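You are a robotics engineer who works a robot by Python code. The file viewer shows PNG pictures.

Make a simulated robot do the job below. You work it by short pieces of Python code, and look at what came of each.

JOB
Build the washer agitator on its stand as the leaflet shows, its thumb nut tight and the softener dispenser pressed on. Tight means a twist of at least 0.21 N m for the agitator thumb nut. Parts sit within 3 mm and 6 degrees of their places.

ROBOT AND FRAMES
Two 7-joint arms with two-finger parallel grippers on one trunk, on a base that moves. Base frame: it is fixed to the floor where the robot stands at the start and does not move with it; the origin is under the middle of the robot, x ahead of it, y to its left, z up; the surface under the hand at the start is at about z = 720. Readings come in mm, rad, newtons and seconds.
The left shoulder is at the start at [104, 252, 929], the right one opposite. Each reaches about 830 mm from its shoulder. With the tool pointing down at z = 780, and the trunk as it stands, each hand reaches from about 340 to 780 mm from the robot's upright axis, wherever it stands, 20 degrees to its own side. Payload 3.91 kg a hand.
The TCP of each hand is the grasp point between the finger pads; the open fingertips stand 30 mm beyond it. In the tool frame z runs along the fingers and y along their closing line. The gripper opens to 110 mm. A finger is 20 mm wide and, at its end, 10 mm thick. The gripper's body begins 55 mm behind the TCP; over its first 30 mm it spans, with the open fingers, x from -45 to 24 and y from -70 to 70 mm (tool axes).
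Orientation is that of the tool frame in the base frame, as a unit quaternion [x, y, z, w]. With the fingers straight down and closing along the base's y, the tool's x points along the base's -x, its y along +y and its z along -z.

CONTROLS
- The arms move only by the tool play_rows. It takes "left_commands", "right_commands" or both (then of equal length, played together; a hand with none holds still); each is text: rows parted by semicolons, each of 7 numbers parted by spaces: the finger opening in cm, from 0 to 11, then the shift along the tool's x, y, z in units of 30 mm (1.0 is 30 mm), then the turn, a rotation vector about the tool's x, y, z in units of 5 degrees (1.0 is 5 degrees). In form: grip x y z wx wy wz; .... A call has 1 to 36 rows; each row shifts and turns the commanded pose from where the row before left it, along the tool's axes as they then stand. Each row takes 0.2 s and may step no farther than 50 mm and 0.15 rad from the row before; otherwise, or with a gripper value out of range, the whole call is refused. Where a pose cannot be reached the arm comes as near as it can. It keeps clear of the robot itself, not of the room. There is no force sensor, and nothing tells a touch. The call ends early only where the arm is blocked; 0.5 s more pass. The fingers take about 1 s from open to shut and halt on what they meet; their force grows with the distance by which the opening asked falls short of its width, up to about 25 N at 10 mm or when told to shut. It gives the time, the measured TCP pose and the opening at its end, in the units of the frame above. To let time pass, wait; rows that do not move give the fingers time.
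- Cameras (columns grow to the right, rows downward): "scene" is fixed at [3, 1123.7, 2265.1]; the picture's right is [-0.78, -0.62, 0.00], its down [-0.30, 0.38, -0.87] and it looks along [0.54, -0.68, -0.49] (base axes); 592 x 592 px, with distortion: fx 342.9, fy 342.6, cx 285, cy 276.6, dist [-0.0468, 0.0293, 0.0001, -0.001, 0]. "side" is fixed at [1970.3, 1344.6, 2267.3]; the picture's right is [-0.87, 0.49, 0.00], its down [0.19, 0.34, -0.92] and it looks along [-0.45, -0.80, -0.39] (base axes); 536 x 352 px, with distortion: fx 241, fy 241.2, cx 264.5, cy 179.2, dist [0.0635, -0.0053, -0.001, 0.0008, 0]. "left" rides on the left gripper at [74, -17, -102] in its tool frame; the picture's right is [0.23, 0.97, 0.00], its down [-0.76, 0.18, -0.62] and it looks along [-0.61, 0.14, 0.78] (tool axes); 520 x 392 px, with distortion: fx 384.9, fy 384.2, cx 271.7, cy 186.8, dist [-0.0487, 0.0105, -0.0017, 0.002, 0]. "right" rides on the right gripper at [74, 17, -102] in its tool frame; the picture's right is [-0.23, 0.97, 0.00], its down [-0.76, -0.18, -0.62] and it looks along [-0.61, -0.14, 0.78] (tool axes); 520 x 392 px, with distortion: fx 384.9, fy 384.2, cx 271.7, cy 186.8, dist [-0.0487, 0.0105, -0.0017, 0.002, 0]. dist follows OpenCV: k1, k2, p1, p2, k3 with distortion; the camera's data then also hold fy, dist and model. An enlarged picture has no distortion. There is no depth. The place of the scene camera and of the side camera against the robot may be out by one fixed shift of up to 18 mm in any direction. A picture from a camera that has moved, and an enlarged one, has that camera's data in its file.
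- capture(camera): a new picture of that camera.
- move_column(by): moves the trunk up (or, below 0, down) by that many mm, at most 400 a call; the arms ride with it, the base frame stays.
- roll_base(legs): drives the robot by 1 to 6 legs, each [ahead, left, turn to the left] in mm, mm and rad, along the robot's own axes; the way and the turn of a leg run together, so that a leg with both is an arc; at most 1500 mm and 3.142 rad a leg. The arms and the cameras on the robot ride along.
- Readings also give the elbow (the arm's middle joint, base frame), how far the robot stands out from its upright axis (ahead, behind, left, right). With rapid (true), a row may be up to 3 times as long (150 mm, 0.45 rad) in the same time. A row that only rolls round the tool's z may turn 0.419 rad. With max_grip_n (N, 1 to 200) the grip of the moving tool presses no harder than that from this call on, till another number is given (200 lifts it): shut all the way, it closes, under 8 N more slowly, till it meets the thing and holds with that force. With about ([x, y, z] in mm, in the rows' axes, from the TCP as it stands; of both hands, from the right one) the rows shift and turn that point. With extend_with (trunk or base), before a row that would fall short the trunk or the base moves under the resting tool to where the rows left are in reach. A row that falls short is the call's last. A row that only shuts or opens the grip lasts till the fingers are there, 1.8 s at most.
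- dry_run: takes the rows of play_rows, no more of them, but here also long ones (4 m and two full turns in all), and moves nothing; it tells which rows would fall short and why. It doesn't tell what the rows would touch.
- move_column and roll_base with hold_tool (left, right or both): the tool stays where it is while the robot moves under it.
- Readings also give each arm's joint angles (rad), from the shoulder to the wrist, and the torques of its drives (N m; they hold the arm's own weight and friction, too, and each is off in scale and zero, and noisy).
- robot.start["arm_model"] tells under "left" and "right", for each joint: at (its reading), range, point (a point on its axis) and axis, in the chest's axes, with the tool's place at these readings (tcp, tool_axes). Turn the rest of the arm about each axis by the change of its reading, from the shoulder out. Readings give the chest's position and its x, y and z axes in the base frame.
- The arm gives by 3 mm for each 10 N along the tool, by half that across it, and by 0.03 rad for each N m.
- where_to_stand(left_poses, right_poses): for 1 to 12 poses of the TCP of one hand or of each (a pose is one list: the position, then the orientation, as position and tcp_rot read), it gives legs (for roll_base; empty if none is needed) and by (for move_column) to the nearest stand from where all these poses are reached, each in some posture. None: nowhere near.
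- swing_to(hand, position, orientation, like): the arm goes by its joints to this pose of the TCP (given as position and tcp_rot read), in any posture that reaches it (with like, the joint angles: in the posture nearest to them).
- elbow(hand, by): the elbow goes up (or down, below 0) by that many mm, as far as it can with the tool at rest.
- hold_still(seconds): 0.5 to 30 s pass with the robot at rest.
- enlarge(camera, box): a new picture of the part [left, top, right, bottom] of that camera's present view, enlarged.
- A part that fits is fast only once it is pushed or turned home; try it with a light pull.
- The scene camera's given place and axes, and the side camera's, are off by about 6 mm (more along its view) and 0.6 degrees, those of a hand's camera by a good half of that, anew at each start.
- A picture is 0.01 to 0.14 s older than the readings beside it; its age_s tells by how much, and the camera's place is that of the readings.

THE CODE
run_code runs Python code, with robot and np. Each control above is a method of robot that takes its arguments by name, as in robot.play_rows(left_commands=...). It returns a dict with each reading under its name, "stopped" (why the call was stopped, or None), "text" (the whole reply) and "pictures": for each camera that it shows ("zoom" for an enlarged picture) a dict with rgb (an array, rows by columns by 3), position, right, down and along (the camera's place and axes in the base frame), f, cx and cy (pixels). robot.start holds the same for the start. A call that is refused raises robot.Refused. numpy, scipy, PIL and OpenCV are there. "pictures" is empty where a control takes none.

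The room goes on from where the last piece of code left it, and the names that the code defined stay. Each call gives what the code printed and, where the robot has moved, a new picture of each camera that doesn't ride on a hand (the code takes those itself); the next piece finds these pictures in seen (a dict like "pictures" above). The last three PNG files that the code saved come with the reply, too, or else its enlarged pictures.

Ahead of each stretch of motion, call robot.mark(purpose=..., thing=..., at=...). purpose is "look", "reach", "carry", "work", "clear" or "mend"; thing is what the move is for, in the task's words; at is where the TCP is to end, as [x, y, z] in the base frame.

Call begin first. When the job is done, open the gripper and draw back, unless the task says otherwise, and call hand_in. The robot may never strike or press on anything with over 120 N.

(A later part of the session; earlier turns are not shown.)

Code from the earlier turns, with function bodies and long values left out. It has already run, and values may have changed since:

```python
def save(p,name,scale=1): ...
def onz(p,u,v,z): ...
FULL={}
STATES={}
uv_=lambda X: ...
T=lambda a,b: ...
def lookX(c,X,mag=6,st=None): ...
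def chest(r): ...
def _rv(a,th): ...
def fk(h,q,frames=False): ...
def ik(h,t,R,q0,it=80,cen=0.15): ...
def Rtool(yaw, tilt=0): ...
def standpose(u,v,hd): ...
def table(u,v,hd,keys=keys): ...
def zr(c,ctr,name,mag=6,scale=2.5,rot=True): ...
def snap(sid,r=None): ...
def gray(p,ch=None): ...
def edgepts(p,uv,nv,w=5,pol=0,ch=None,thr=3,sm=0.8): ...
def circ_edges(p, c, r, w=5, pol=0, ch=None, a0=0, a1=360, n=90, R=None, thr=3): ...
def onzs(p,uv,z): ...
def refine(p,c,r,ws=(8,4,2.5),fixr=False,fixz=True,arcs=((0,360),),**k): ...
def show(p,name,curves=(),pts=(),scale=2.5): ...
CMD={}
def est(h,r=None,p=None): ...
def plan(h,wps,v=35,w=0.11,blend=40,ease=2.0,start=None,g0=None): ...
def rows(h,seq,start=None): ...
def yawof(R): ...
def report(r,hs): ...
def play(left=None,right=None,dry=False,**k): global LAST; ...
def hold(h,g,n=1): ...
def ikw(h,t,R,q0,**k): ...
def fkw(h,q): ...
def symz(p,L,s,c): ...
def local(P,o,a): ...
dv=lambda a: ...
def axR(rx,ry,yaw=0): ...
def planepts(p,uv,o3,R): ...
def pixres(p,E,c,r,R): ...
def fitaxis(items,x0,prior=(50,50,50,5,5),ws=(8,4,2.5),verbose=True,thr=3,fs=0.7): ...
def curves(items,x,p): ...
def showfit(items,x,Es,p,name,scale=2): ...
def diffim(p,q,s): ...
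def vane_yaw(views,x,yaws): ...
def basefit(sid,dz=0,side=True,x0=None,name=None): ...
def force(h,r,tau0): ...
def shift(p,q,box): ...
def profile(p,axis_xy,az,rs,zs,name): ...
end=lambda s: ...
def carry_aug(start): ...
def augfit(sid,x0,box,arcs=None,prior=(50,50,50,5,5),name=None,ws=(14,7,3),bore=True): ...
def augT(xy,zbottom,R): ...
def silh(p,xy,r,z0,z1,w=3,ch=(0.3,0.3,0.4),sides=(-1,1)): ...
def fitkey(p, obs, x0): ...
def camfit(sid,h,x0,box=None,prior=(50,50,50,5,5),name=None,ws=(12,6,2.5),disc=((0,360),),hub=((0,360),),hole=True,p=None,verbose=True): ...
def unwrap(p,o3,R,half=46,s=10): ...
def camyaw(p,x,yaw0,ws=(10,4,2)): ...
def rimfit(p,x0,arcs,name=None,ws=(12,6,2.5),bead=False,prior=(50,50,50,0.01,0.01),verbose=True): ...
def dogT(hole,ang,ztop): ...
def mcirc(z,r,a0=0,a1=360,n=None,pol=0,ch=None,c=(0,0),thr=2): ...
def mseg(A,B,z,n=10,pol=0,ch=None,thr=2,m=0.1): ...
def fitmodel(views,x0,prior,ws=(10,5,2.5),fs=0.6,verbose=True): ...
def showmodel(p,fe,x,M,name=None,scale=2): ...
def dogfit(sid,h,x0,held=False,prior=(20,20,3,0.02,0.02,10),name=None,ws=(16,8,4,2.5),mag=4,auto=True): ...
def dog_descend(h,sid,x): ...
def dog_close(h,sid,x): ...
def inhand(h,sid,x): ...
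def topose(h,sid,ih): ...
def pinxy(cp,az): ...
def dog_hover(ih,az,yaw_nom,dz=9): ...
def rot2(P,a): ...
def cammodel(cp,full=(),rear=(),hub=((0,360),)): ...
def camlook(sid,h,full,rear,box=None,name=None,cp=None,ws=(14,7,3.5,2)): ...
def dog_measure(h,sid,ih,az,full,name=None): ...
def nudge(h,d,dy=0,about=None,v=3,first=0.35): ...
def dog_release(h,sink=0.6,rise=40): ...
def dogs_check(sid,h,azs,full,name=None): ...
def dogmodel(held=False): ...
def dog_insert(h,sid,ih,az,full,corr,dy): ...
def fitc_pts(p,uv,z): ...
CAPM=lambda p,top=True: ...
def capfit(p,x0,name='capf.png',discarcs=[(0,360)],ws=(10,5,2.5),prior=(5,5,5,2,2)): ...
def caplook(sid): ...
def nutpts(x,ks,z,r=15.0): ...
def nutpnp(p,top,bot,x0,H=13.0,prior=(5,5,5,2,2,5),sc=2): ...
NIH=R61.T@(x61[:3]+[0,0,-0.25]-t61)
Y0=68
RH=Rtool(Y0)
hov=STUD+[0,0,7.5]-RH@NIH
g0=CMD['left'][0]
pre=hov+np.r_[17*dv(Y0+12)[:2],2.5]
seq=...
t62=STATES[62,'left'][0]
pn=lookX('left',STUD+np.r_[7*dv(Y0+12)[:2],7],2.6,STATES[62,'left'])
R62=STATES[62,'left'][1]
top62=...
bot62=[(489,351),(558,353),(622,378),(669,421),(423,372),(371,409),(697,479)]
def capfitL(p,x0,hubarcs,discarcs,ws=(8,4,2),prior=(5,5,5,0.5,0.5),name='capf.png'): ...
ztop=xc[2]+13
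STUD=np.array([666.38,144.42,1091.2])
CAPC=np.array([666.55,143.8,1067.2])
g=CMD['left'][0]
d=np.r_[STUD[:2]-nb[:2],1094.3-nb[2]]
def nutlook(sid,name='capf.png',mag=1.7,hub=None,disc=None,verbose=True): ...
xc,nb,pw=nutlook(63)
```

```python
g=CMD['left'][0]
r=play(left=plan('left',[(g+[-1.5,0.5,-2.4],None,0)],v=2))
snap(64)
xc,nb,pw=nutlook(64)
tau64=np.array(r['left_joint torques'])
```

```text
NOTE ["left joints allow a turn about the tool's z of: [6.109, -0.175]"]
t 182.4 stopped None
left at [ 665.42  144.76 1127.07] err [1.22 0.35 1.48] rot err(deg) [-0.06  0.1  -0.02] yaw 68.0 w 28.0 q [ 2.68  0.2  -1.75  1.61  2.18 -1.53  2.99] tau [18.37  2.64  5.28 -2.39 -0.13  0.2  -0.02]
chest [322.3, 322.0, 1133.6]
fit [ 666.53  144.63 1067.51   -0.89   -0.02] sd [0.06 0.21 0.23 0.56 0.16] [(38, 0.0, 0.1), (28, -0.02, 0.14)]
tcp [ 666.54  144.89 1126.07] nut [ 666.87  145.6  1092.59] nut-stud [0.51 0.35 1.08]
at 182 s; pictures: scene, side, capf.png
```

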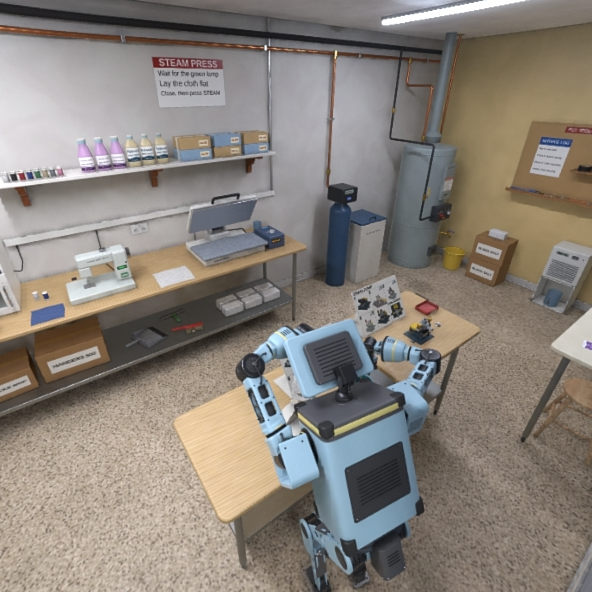

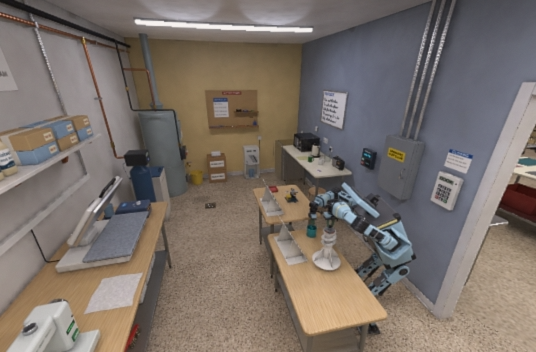

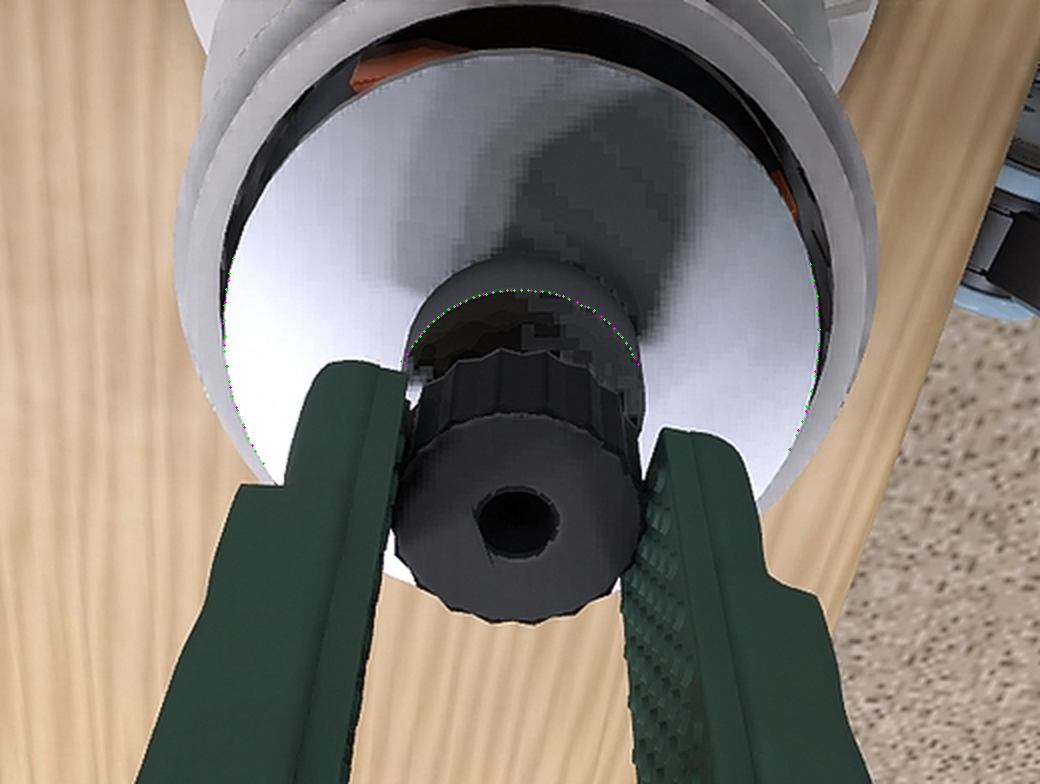

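```python
g=CMD['left'][0]
r=play(left=plan('left',[(g+[-0.4,-0.3,-5.0],None,0)],v=2.2))
snap(65)
xc,nb,pw=nutlook(65)
print(force('left',r,tau64))
```

```text
NOTE ["left joints allow a turn about the tool's z of: [6.109, -0.175]"]
t 183.6 stopped None
left at [ 665.4   144.03 1121.62] err [ 1.6  -0.08  1.04] rot err(deg) [ 0.1   0.06 -0.02] yaw 68.0 w 28.0 q [ 2.68  0.21 -1.75  1.62  2.17 -1.52  3.  ] tau [19.8   1.7   5.62 -3.   -0.18 -0.01 -0.1 ]
chest [322.3, 321.8, 1133.5]
fit [ 667.03  143.83 1068.41   -0.69    0.07] sd [0.06 0.22 0.23 0.59 0.18] [(42, 0.02, 0.11), (27, -0.12, 0.16)]
tcp [ 666.72  143.72 1121.07] nut [ 667.01  144.53 1087.59] nut-stud [ 0.15  0.08 -4.82]
(array([-0.83, -1.41,  2.12]), np.float64(2.221843334172704), array([ 1.43, -0.94,  0.34, -0.61, -0.05, -0.21, -0.08]), array([ 0.37,  0.15,  0.28, -0.17,  0.  , -0.  ,  0.  ]))
at 184 s; pictures: scene, side, capf.png
```

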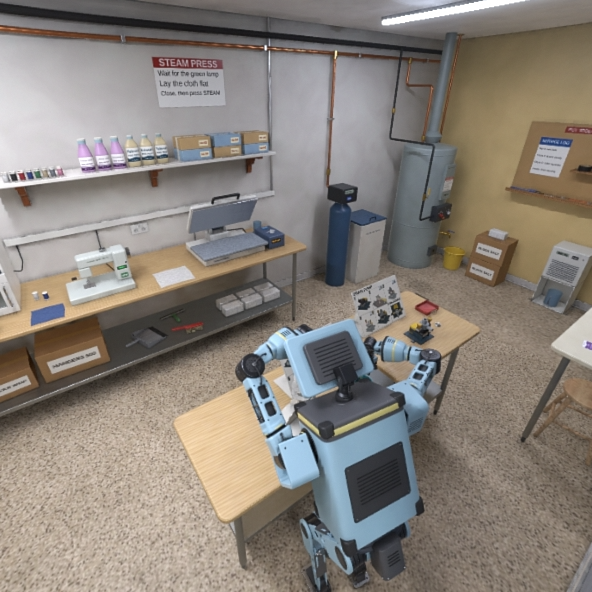

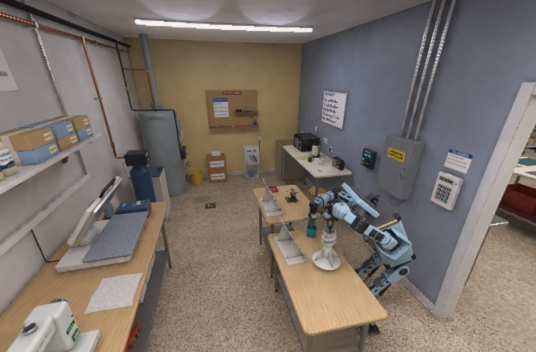

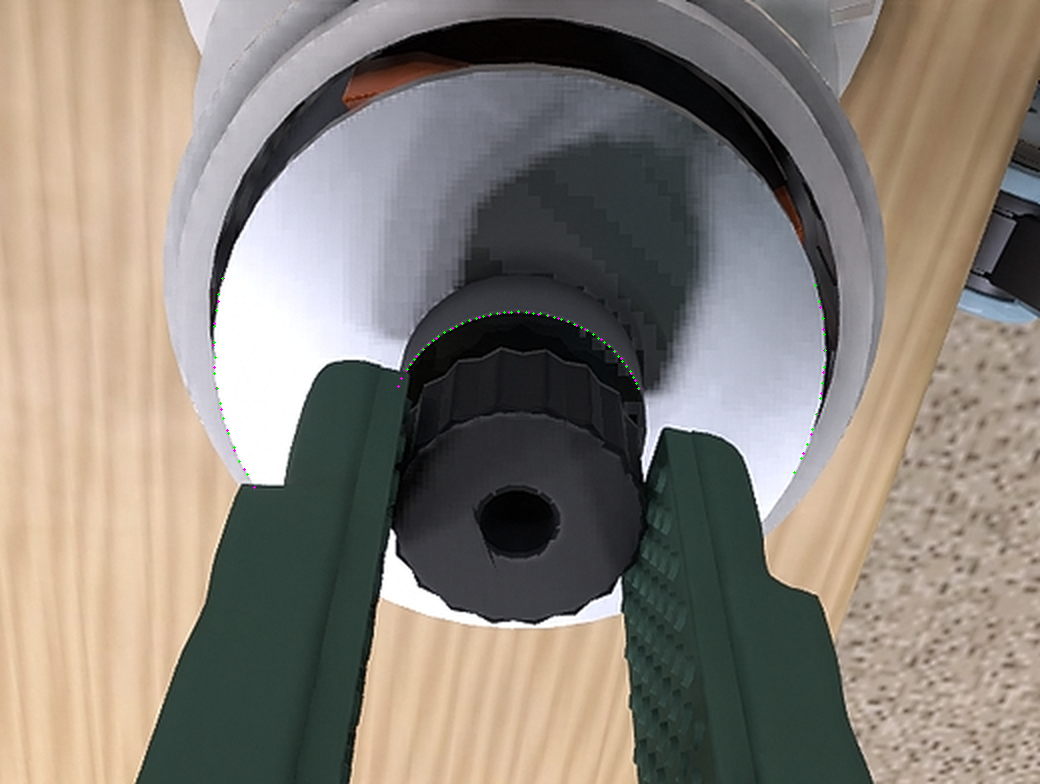

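```python
g=CMD['left'][0]
r=play(left=plan('left',[(g+[0,0,-4.5],None,0)],v=2.2))
snap(66)
xc,nb,pw=nutlook(66,hub=[(68+140,68+245)])
print(force('left',r,tau64))
```

```text
NOTE ["left joints allow a turn about the tool's z of: [6.109, -0.175]"]
t 184.6 stopped None
left at [ 664.95  143.75 1121.67] err [ 1.15 -0.37  5.59] rot err(deg) [-0.13  0.19 -0.02] yaw 68.0 w 28.0 q [ 2.67  0.21 -1.75  1.62  2.17 -1.51  3.  ] tau [14.99  0.47  4.01 -1.3   0.15  0.14 -0.06]
chest [322.0, 322.2, 1133.7]
fit [ 666.41  143.65 1068.36   -0.75    0.05] sd [0.06 0.22 0.23 0.58 0.18] [(35, 0.01, 0.09), (27, -0.06, 0.15)]
tcp [ 666.04  143.61 1120.8 ] nut [ 666.32  144.31 1087.31] nut-stud [ 0.08  0.04 -5.05]
(array([-1.64, -2.28, -8.07]), np.float64(-7.933248059231168), array([-3.38, -2.17, -1.27,  1.09,  0.28, -0.06, -0.04]), array([ 0.37,  0.15,  0.28, -0.17,  0.  ,  0.  , -0.  ]))
at 185 s; pictures: scene, side, capf.png
```

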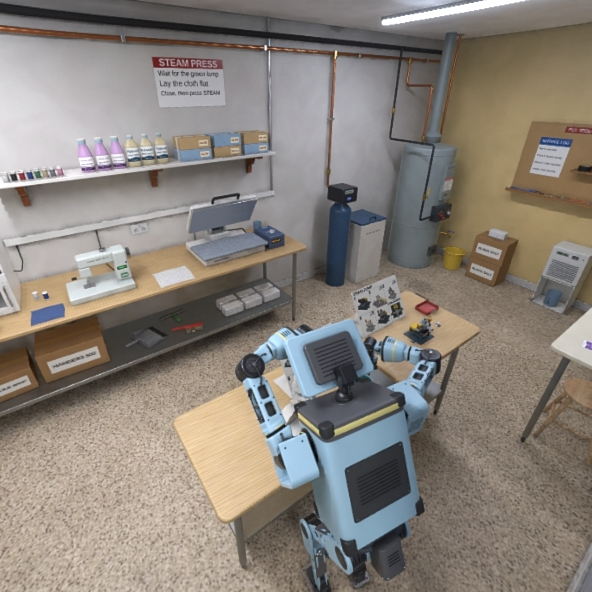

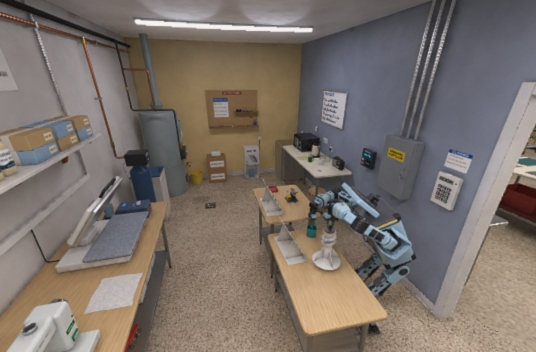

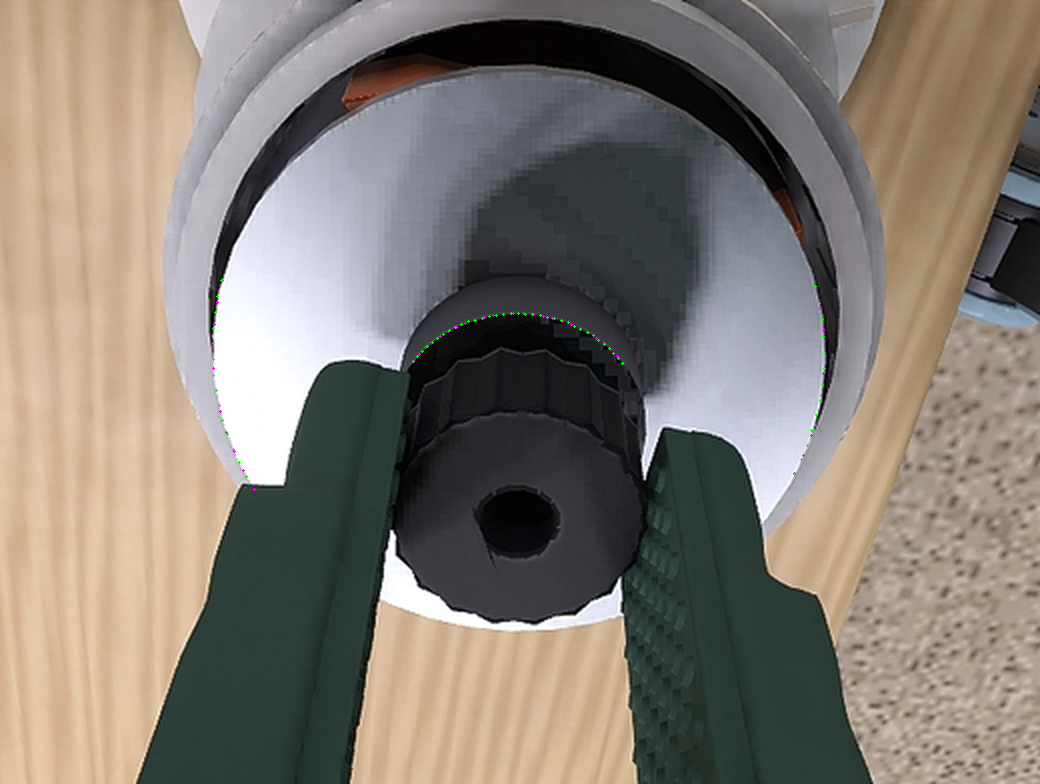

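```python
def rollseq(y0,y1,axis0,dz,grip,nih,step=22.0,ease=True):
    # axis0: commanded point on the nut axis at TCP height
    tot=y1-y0; n=int(np.ceil(abs(tot)/step))+(1 if ease else 0)
    w=np.ones(n)
    if ease and n>2: w[0]=w[-1]=0.5
    s=np.cumsum(w)/w.sum()
    out=[]
    for u in s:
        R=Rtool(y0+tot*u)
        out.append((axis0+[0,0,dz*u]-R@np.r_[nih[:2],0],R,grip))
    return out
YAW=68.0
g,R=CMD['left']
AX=g+R@np.r_[NIH[:2],0]; print(AX)
robot.mark(purpose='work',thing='agitator thumb nut',at=[float(v) for v in g])
seq=rollseq(YAW,YAW-165,AX,0.0,0.0,NIH)
try:
    r=play(left=seq); YAW-=165
    snap(67)
    xc,nb,pw=nutlook(67,hub=[(YAW+140,YAW+245)])
    print(force('left',r,tau64))
except robot.Refused as e: print('refused',e)
```

```text
[ 664.11  144.81 1116.09]
NOTE ["left joints allow a turn about the tool's z of: [3.316, -2.967]"]
t 186.8 stopped None
left at [ 665.19  144.98 1120.9 ] err [ 0.96 -0.59  4.81] rot err(deg) [-0.41 -0.06  0.27] yaw -96.7 w 28.0 q [ 2.39  0.21 -1.4   1.63  1.92 -1.77  0.26] tau [18.08  0.84  4.8   0.22  0.07  0.   -0.19]
chest [322.0, 322.0, 1133.6]
fit [ 666.01  145.39 1068.09   -0.02   -1.39] sd [0.12 0.25 0.53 0.23 0.5 ] [(28, 0.03, 0.53), (15, -0.29, 0.54)]
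tcp [ 666.37  143.99 1120.  ] nut [ 666.26  142.97 1086.52] nut-stud [ 0.42 -3.04 -5.57]
(array([-5.79,  3.35, -2.08]), np.float64(-2.6378554074345835), array([-0.29, -1.8 , -0.48,  2.61,  0.2 , -0.2 , -0.17]), array([ 0.37,  0.08,  0.31, -0.1 , -0.  ,  0.  ,  0.  ]))
at 187 s; pictures: scene, side, capf.png
```

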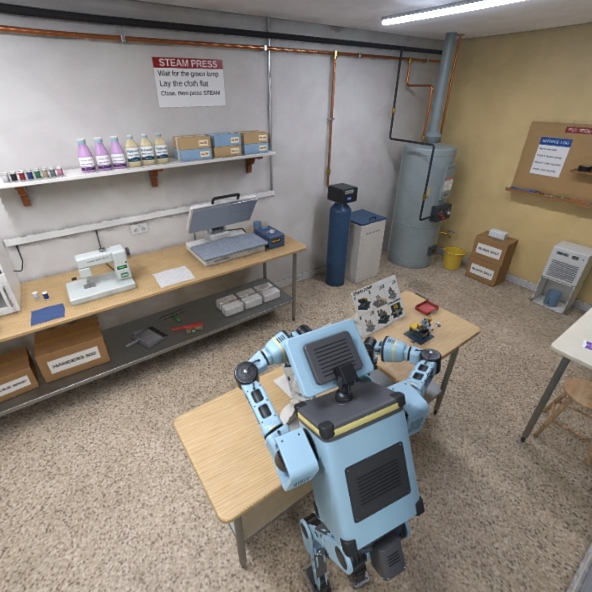

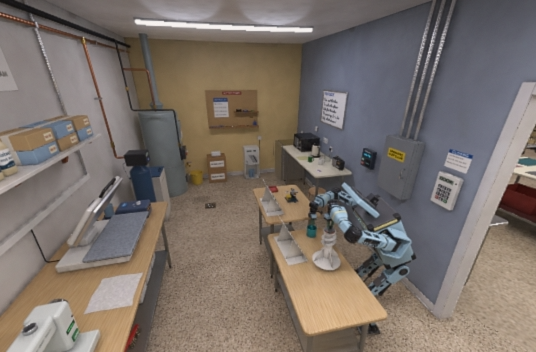

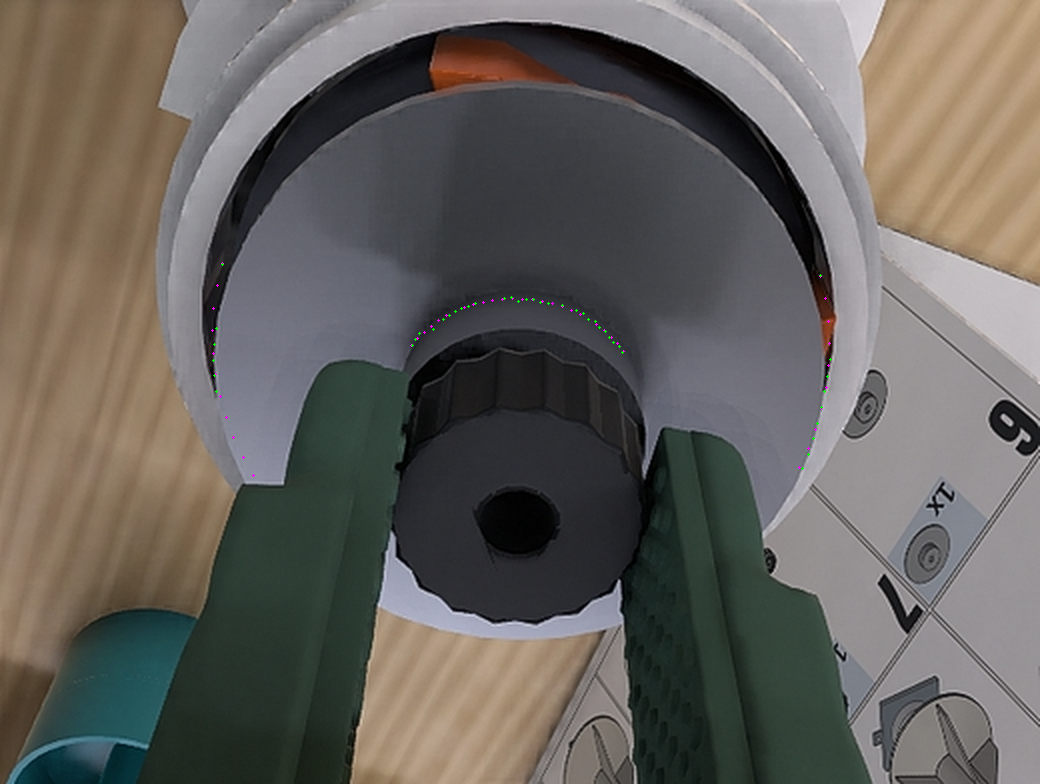

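```python
def nutlook2(sid,name='capf.png',mag=1.7,gap=None):
    t,R=STATES[sid,'left']; y=yawof(R)
    pw=lookX('left',np.r_[t[:2]-9*dv(y+12)[:2],1075.],mag,STATES[sid,'left'])
    nb=t+R@NIH
    x0=np.r_[nb[:2]+[-0.5,-0.1],1059.]
    xr=rimfit(pw,x0,[(y+100,y+280)],prior=(10,10,5,0.01,0.01),ws=(10,5,2.5))
    items=[(pw,13,16.0,[(y+150,y+235)],0,None),(pw,2.8,39.9,[(y-100,y-55),(y+85,y+125)],0,None),(pw,0,39.9,[(y+160,y+225)],0,None)]
    xc,Es=fitaxis(items,np.r_[xr[:2]+[0.4,-0.5],xr[2]+8.6,0,0],prior=(2,2,1,0.2,0.2),ws=(6,3,2),thr=2)
    if name: showfit(items,xc,Es,pw,name)
    print('tcp',t,'nut',nb,'\n nut-rim',nb-xr,'nut-captop',nb-xc[:3]-[0,0,13])
    return xr,xc,nb,pw
out=nutlook2(67)
```

```text
fit [ 665.8   142.91 1059.14   -0.      0.  ] sd [0.05 0.07 0.3  0.01 0.01] [(40, 0.39, 0.44), (60, -0.22, 0.22)]
fit [ 666.19  142.72 1068.55    2.17    0.08] sd [0.08 0.16 0.31 0.56 0.24] [(28, 0.12, 0.12), (25, 0.36, 0.5), (20, -0.33, 0.33)]
tcp [ 666.37  143.99 1120.  ] nut [ 666.26  142.97 1086.52] 
 nut-rim [ 0.46  0.06 27.38] nut-captop [0.07 0.25 4.97]
at 187 s; pictures: capf.png
```

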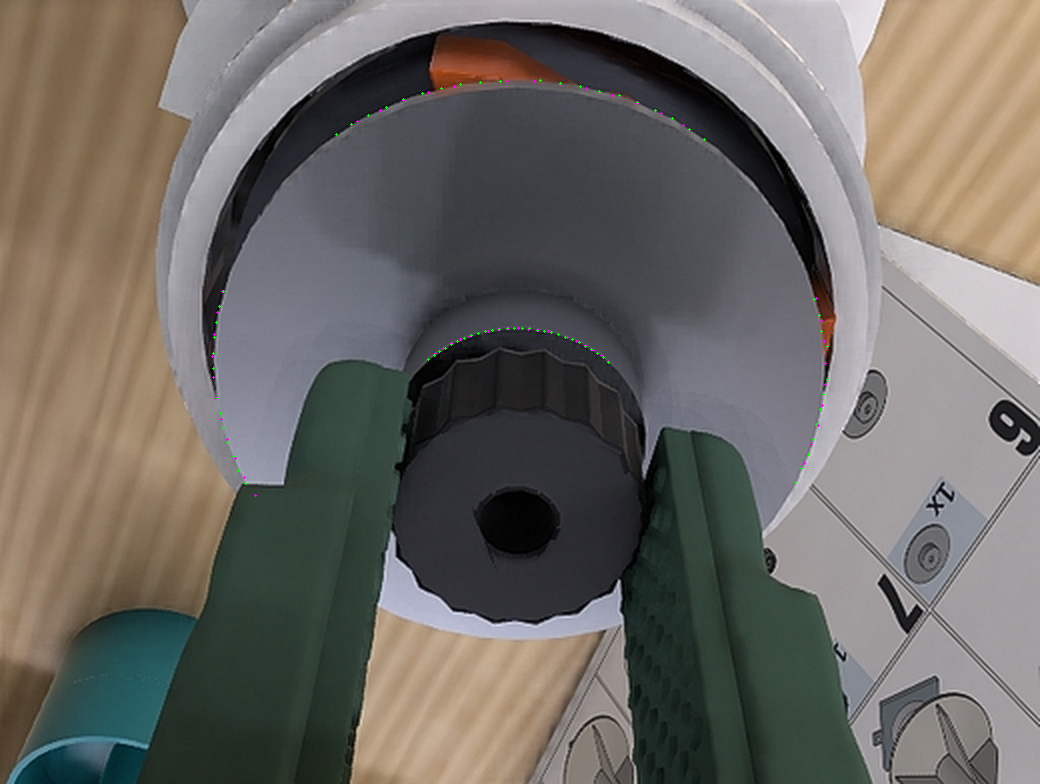

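```python
seq=rollseq(YAW,-272,AX,0.0,0.0,NIH)
r=play(left=seq); YAW=-272
snap(68)
out=nutlook2(68)
print(force('left',r,tau64))
```

```text
NOTE ["left joints allow a turn about the tool's z of: [0.175, -6.109]"]
t 189.0 stopped None
left at [ 665.88  143.38 1119.22] err [ 1.83 -0.67  3.13] rot err(deg) [0.   0.   0.06] yaw 88.1 w 27.9 q [ 2.39  0.2  -1.39  1.62  1.91 -1.8  -2.79] tau [17.98  0.48  5.08 -0.4   0.    0.06 -0.16]
chest [323.8, 321.5, 1129.7]
fit [ 666.17  144.13 1059.55    0.     -0.  ] sd [0.05 0.07 0.33 0.01 0.01] [(36, 0.46, 0.56), (59, -0.16, 0.2)]
fit [ 666.54  142.93 1069.29   -2.04   -0.12] sd [0.07 0.15 0.34 0.55 0.29] [(28, 0.12, 0.13), (22, 0.27, 0.48), (21, -0.22, 0.23)]
tcp [ 666.44  143.54 1119.84] nut [ 666.54  144.4  1086.36] 
 nut-rim [ 0.37  0.26 26.8 ] nut-captop [-0.01  1.47  4.06]
(array([-5.39,  1.28, -1.91]), np.float64(-2.2849243077339607), array([-0.39, -2.16, -0.2 ,  1.99,  0.13, -0.14, -0.14]), array([ 0.37,  0.08,  0.31, -0.09, -0.  , -0.  ,  0.  ]))
at 189 s; pictures: scene, side, capf.png
```

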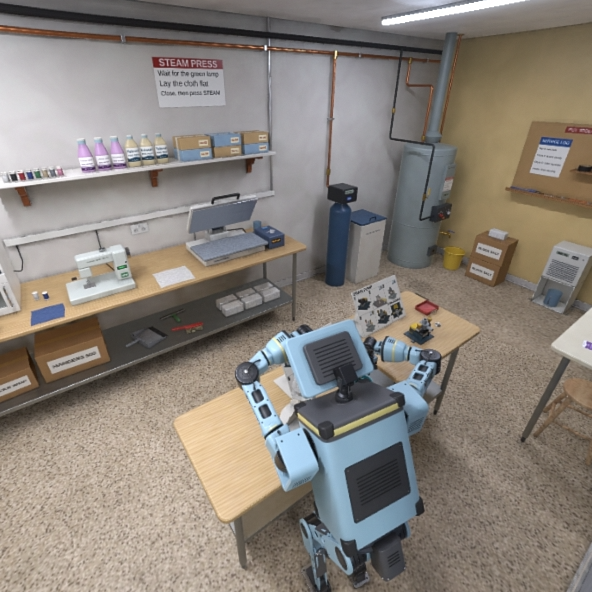

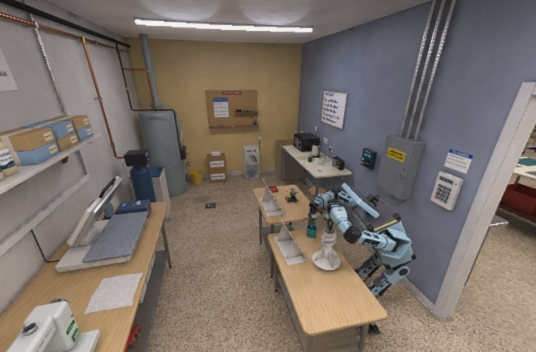

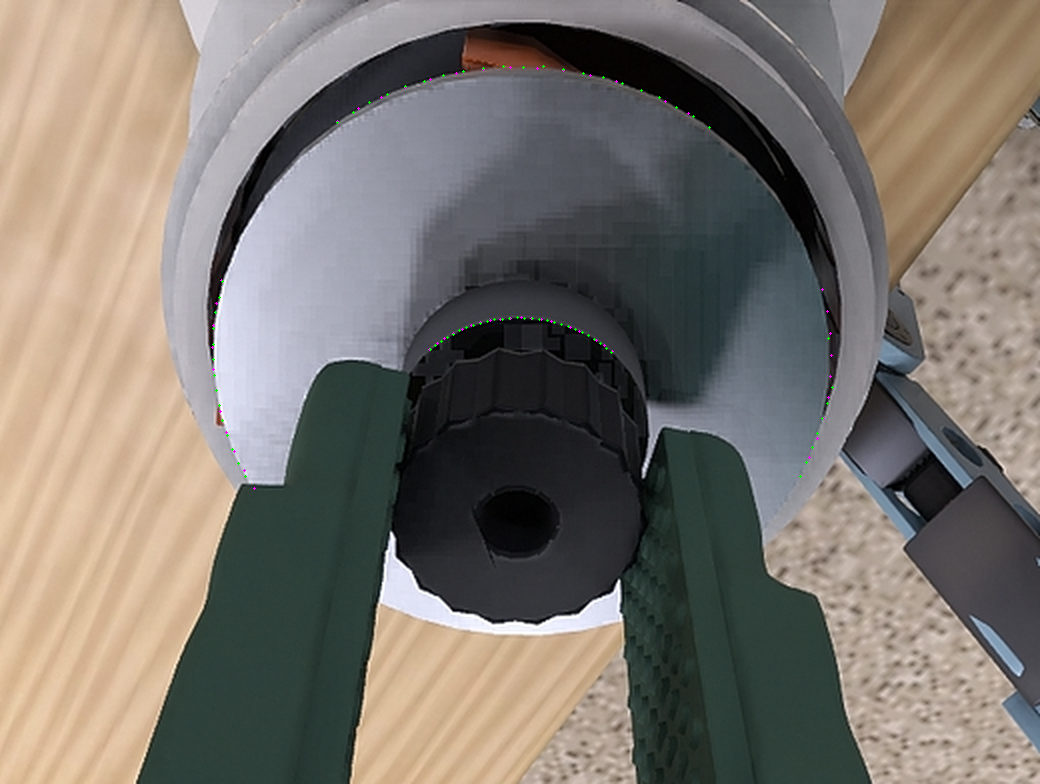

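```python
Z0=np.zeros(3)
def regrip(ax,y0,y1,lift=0.0):
    g,R=CMD['left']; s=[]
    if lift: 
        g=g+[0,0,lift]; s.append((g,R,0.0))
    s.append((g,R,3.7))
    b=rollseq(y0,y1,g,0.0,3.7,Z0,step=23.5)
    n=len(b); b=[(g+(ax-g)*min(1,(i+1)/6),Rr,gr) for i,(p_,Rr,gr) in enumerate(b)]
    s+=b
    s+=[(ax,b[-1][1],0.0)]*2
    return s
AX=np.array([664.5,144.6,1118.6])
s=regrip(AX,YAW,68.0,lift=2.3); print(len(s))
r=play(left=s); YAW=68.0
snap(69)
out=nutlook2(69)
tau69=np.array(r['left_joint torques'])
```

```text
20
NOTE ["left joints allow a turn about the tool's z of: [6.109, -0.175]"]
t 193.9 stopped None
left at [ 665.84  144.11 1120.53] err [ 1.34 -0.49  1.93] rot err(deg) [0.   0.   0.24] yaw 68.2 w 28.8 q [ 2.81  0.17 -1.91  1.62  2.3  -1.41  2.92] tau [18.93  2.5   4.83 -2.97 -0.07  0.27 -0.06]
chest [323.9, 320.7, 1133.0]
fit [ 666.26  144.71 1058.98    0.     -0.  ] sd [0.05 0.07 0.32 0.01 0.01] [(34, 0.49, 0.57), (60, -0.16, 0.22)]
fit [ 666.59  143.78 1068.21   -1.96    0.03] sd [0.07 0.22 0.28 0.64 0.19] [(28, 0.16, 0.16), (27, 0.22, 0.41), (13, -0.71, 0.71)]
tcp [ 666.59  145.1  1119.6 ] nut [ 666.97  145.78 1086.11] 
 nut-rim [ 0.71  1.08 27.13] nut-captop [0.38 2.   4.9 ]
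at 194 s; pictures: scene, side, capf.png
```

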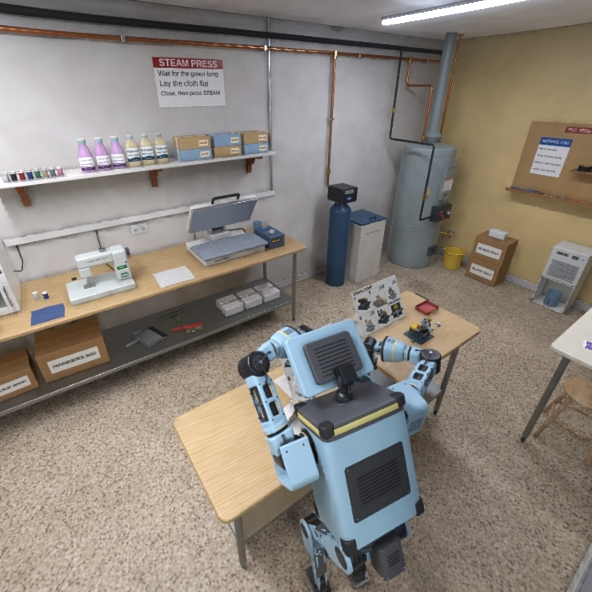

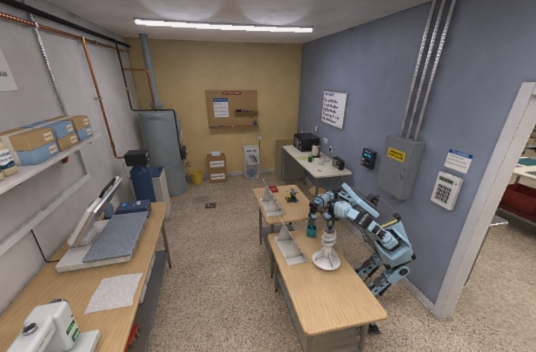

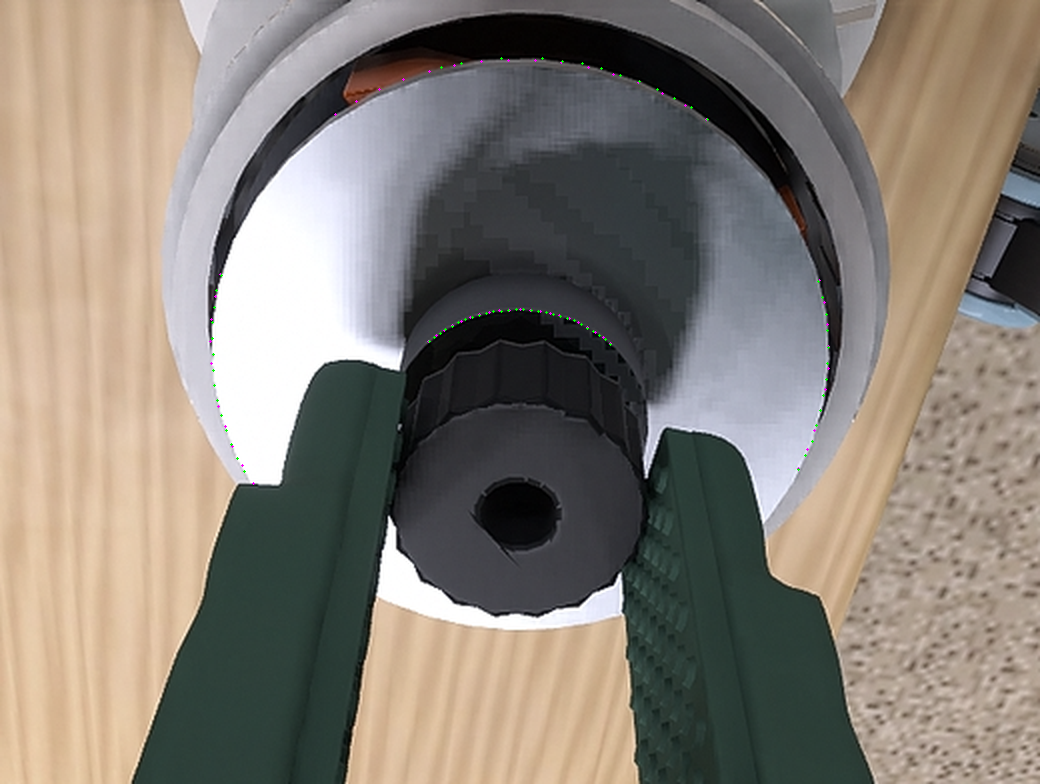

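```python
def jt(r): return np.round(r['left_joint torques'][6],2)
AX=CMD['left'][0].copy()
r=play(left=rollseq(68.0,-272.0,AX,-1.3,0.0,Z0,step=23.5)); YAW=-272.0
AX=CMD['left'][0].copy()
r=play(left=regrip(AX,YAW,68.0)); YAW=68.0
snap(70)
out=nutlook2(70)
pn=lookX('left',np.r_[STUD[:2],1088.]-np.r_[6*dv(80)[:2],0],3.2,STATES[70,'left']); save(pn,'nut.png',2)
```

```text
NOTE ["left joints allow a turn about the tool's z of: [0.175, -6.109]"]
t 197.5 stopped None
left at [ 665.22  145.36 1118.25] err [0.72 0.76 0.95] rot err(deg) [-0.08  0.08 -0.27] yaw 87.7 w 28.8 q [ 2.32  0.2  -1.34  1.63  1.86 -1.83 -2.78] tau [18.91  1.27  5.58 -0.26 -0.22 -0.21 -0.17]
chest [320.8, 322.0, 1135.6]
NOTE ["left joints allow a turn about the tool's z of: [6.109, -0.175]"]
t 202.9 stopped None
left at [ 665.21  144.75 1118.35] err [0.71 0.15 1.05] rot err(deg) [0.03 0.16 0.24] yaw 68.2 w 28.7 q [ 2.83  0.16 -1.95  1.62  2.34 -1.37  2.89] tau [18.44  3.09  4.78 -3.17 -0.27  0.15 -0.13]
chest [322.8, 322.1, 1133.3]
fit [ 665.59  144.6  1058.39    0.     -0.  ] sd [0.05 0.06 0.3  0.01 0.01] [(40, 0.41, 0.48), (60, -0.23, 0.23)]
fit [ 665.95  143.64 1067.72   -2.14    0.04] sd [0.07 0.17 0.27 0.55 0.19] [(28, 0.15, 0.15), (27, 0.27, 0.41), (17, -0.54, 0.54)]
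tcp [ 666.01  144.73 1117.52] nut [ 666.2   145.42 1084.04] 
 nut-rim [ 0.61  0.82 25.65] nut-captop [0.25 1.79 3.32]
at 203 s; pictures: scene, side, capf.png, nut.png
```

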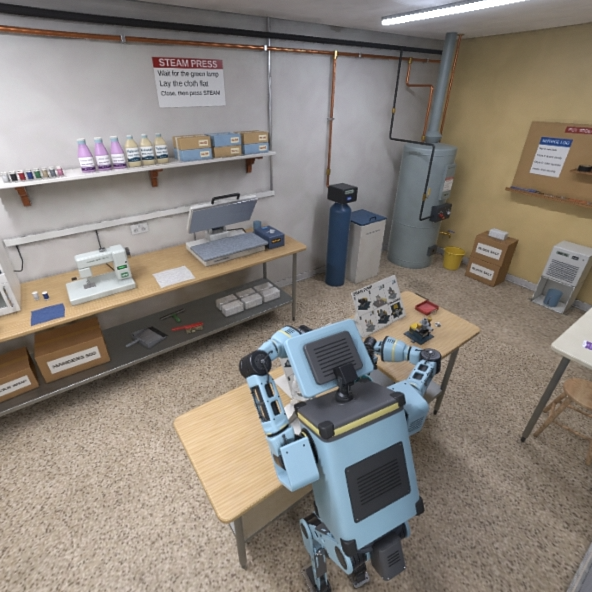

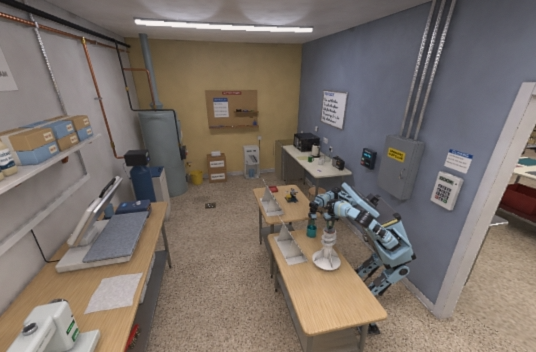

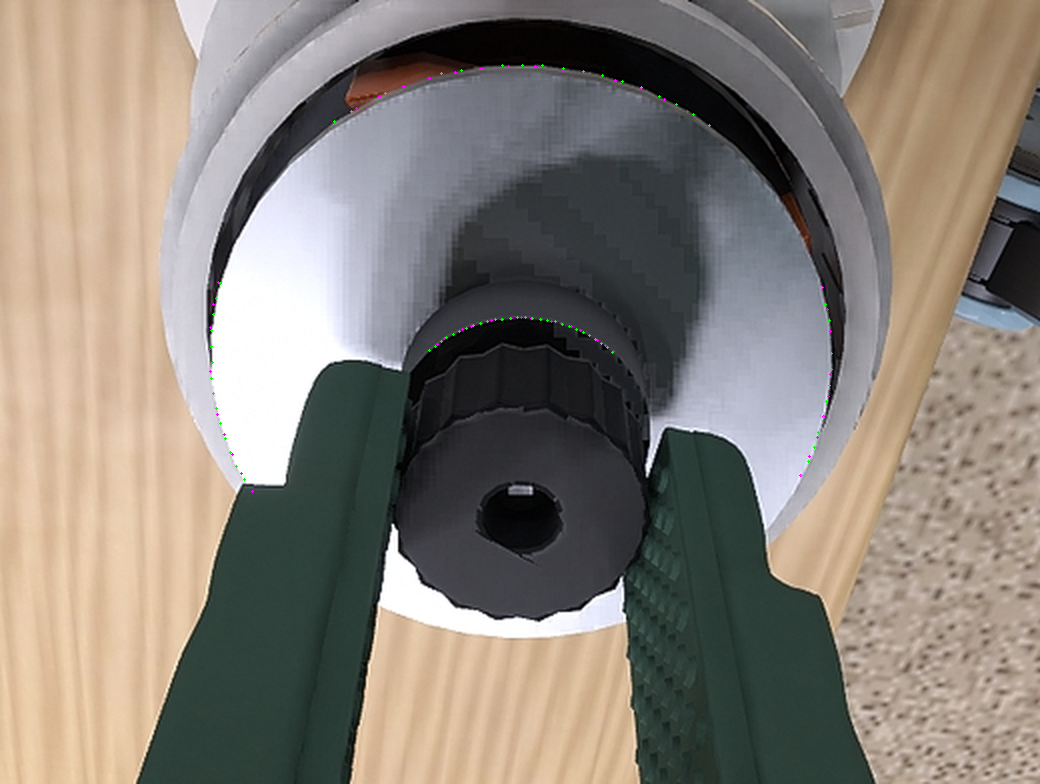

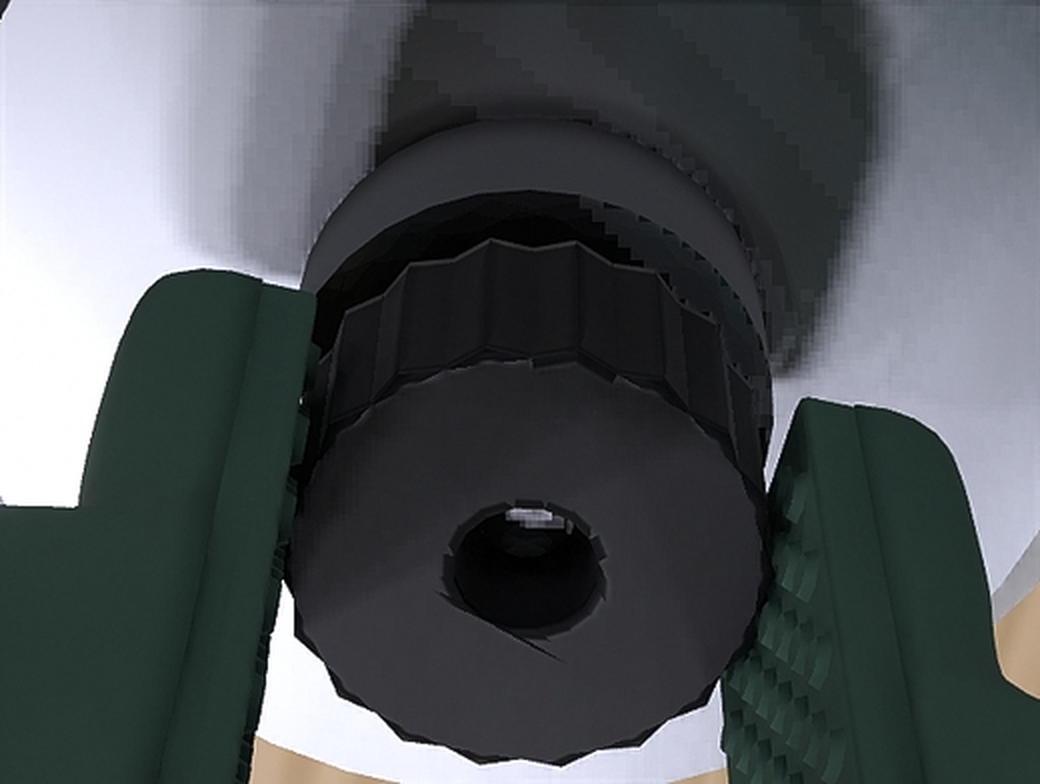

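```python
for k in range(2):
    AX=CMD['left'][0].copy()
    r=play(left=rollseq(68.0,-272.0,AX,-1.2,0.0,Z0,step=23.5)); YAW=-272.0
    if jt(r)<-0.35: print('torque up'); break
    AX=CMD['left'][0].copy()
    r=play(left=regrip(AX,YAW,68.0)); YAW=68.0
snap(71)
out=nutlook2(71)
pn=lookX('left',np.r_[STUD[:2],1086.]-np.r_[6*dv(80)[:2],0],3.2,STATES[71,'left']); save(pn,'nut.png',2)
```

```text
NOTE ["left joints allow a turn about the tool's z of: [0.175, -6.109]"]
t 206.6 stopped None
left at [ 666.12  144.79 1117.17] err [1.62 0.19 1.07] rot err(deg) [0.17 0.32 0.06] yaw 88.1 w 28.7 q [ 2.37  0.2  -1.38  1.62  1.9  -1.8  -2.79] tau [18.94  0.78  5.63 -0.68 -0.48  0.33 -0.08]
chest [323.8, 322.7, 1130.4]
NOTE ["left joints allow a turn about the tool's z of: [6.109, -0.175]"]
t 211.3 stopped None
left at [ 664.33  145.11 1115.76] err [-0.17  0.51 -0.34] rot err(deg) [-0.06  0.1   0.4 ] yaw 68.4 w 28.4 q [ 2.83  0.16 -1.95  1.63  2.33 -1.37  2.9 ] tau [18.23  3.16  4.56 -3.52 -0.41  0.3  -0.13]
chest [321.7, 322.8, 1133.2]
NOTE ["left joints allow a turn about the tool's z of: [0.175, -6.109]"]
t 215.0 stopped None
left at [ 666.36  143.84 1114.74] err [ 1.86 -0.76 -0.16] rot err(deg) [ 0.24 -0.09  0.06] yaw 88.1 w 28.4 q [ 2.37  0.21 -1.39  1.63  1.9  -1.79 -2.79] tau [20.48  1.37  6.39 -0.94 -0.29  0.23 -0.11]
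chest [323.9, 320.7, 1130.8]
NOTE ["left joints allow a turn about the tool's z of: [6.109, -0.175]"]
t 219.8 stopped None
left at [ 665.7   144.42 1115.6 ] err [ 1.2  -0.18  0.7 ] rot err(deg) [0.1  0.06 0.4 ] yaw 68.4 w 28.8 q [ 2.83  0.16 -1.95  1.63  2.33 -1.37  2.9 ] tau [18.15  2.91  4.29 -3.72 -0.27  0.09 -0.18]
chest [322.1, 321.8, 1133.4]
fit [ 665.55  144.12 1058.79    0.     -0.  ] sd [0.05 0.06 0.27 0.01 0.01] [(43, 0.34, 0.41), (60, -0.26, 0.26)]
fit [ 665.84  143.14 1068.15   -2.23    0.19] sd [0.07 0.17 0.29 0.57 0.33] [(28, 0.14, 0.14), (26, 0.35, 0.43), (18, -0.44, 0.44)]
tcp [ 666.02  144.39 1114.49] nut [ 666.27  145.13 1081.  ] 
 nut-rim [ 0.72  1.01 22.21] nut-captop [ 0.43  2.   -0.15]
at 220 s; pictures: scene, side, capf.png, nut.png
```

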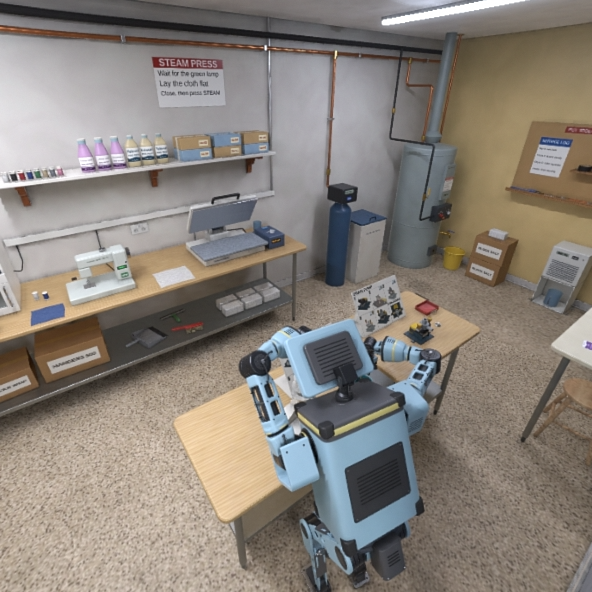

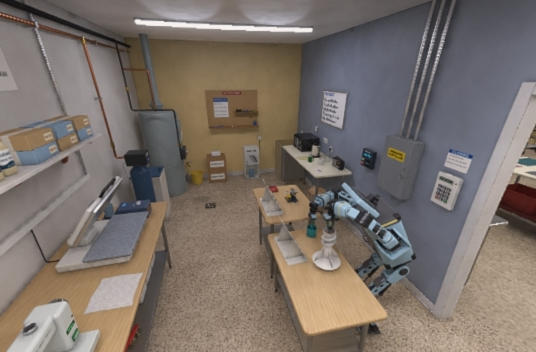

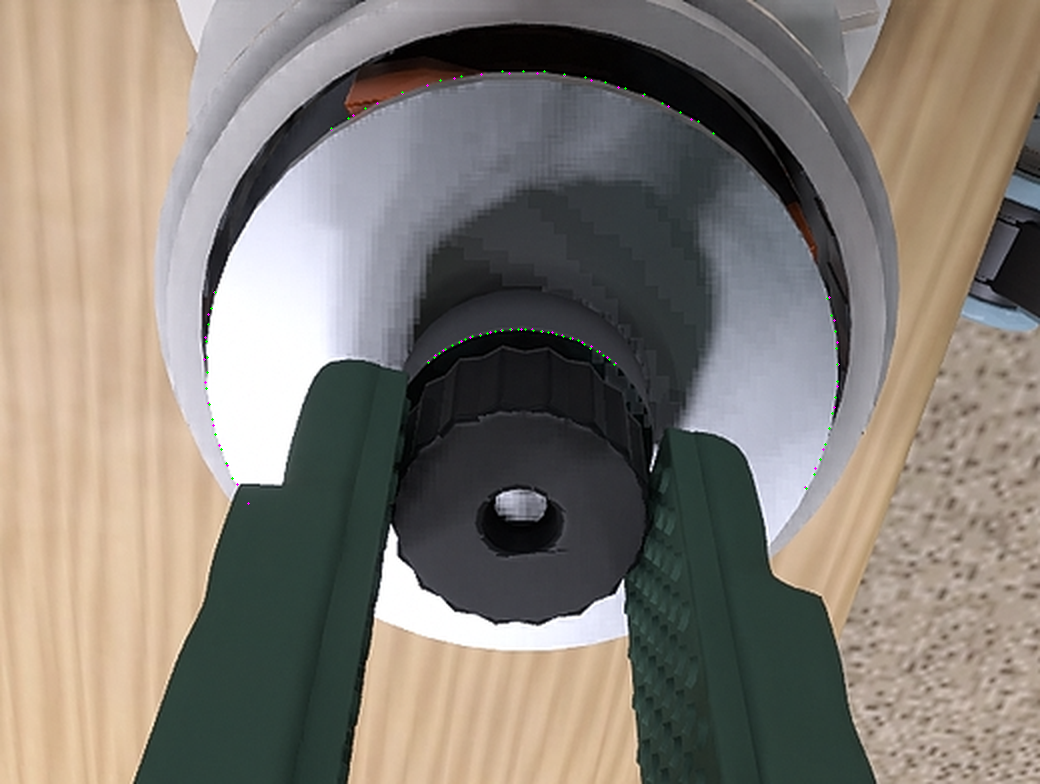

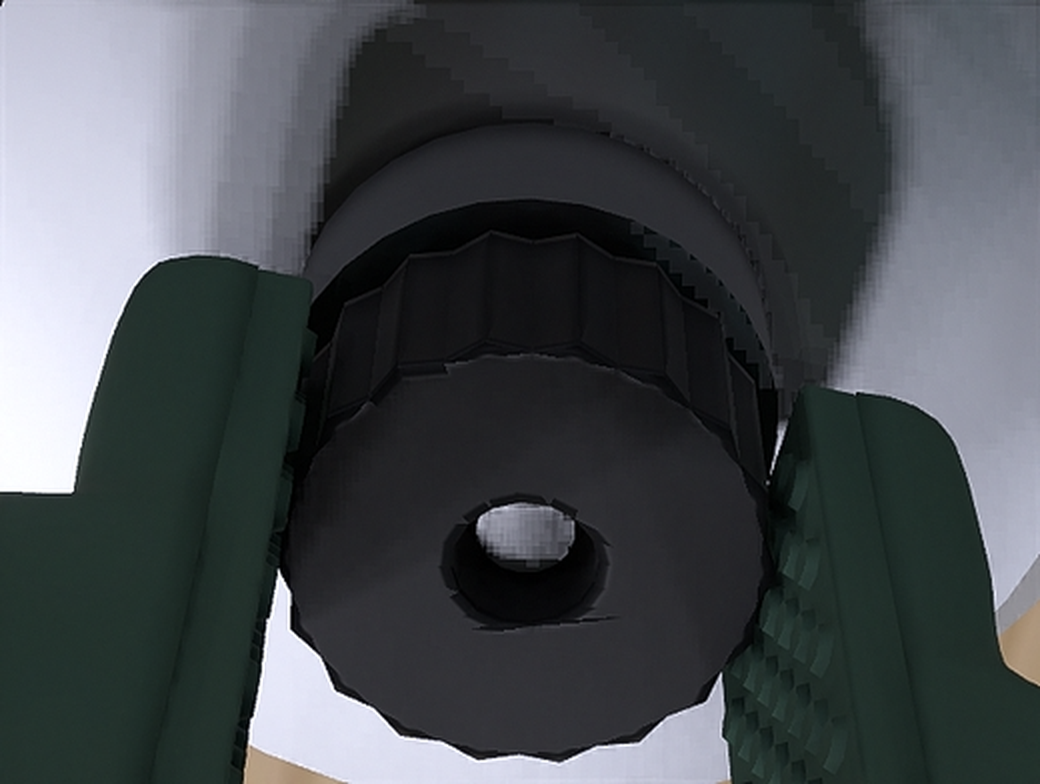

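```python
t71,R71=STATES[71,'left']
top71=[(487,342),(580,347),(666,379),(397,371),(704,705),(641,741),(562,760),(479,757),(399,733),(334,689),(291,628)]
bot71=[(491,231),(578,234),(657,262),(720,316),(410,256),(345,304)]
nb=t71+R71@np.array([0,0,33.5])
x71=nutpnp(pn,top71,bot71,np.r_[nb+[0,0,0.5],0,0,48.5],13.5,prior=(5,5,5,0.3,0.3,5))
for dz in (-2.5,-2,-1.5,-1,-0.5):
    z=x71[2]+dz
    print(dz,'hub',fitc_pts(pn,[(528,200),(430,217),(630,218),(335,280),(720,275),(777,395)],z)[0:3], 'rel nut',fitc_pts(pn,[(528,200),(430,217),(630,218),(335,280),(720,275),(777,395)],z)[0]-x71[:2])
    print('   edge r toward camera', np.linalg.norm(onz(pn,264,100,z)[:2]-x71[:2]))
for dz in (8,9,10,11): print('stud top',dz,fitc_pts(pn,[(476,533),(575,537),(525,570),(490,555),(562,558)],x71[2]+dz)[0]-x71[:2])
```

```text
nut [ 665.88  144.22 1082.55   -0.76    0.19   49.33] rms 1.41 [11, 10, 9, 12, 4, 3, 2, 1, 0, 17, 16] [11, 10, 9, 8, 12, 13] sd [0.04 0.13 0.2  0.17 0.17 0.11]
-2.5 hub (array([665.79, 144.54]), np.float64(16.012145747008073), np.float64(0.08948618862253355)) rel nut [-0.09  0.33]
   edge r toward camera 15.63980387457544
-2 hub (array([665.74, 144.26]), np.float64(15.953881913061736), np.float64(0.08916057276631761)) rel nut [-0.14  0.04]
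   edge r toward camera 15.872841696819131
-1.5 hub (array([665.69, 143.97]), np.float64(15.895618079121572), np.float64(0.08883495691493692)) rel nut [-0.19 -0.25]
   edge r toward camera 16.105881341124828
-1 hub (array([665.64, 143.68]), np.float64(15.837354245161926), np.float64(0.08850934105923436)) rel nut [-0.24 -0.53]
   edge r toward camera 16.33892272952915
-0.5 hub (array([665.59, 143.4 ]), np.float64(15.779090411227767), np.float64(0.08818372520979345)) rel nut [-0.29 -0.82]
   edge r toward camera 16.57196578845353
stud top 8 [0.18 1.01]
stud top 9 [0.07 0.39]
stud top 10 [-0.04 -0.24]
stud top 11 [-0.15 -0.86]
at 220 s; pictures: none, as the robot has not moved
```

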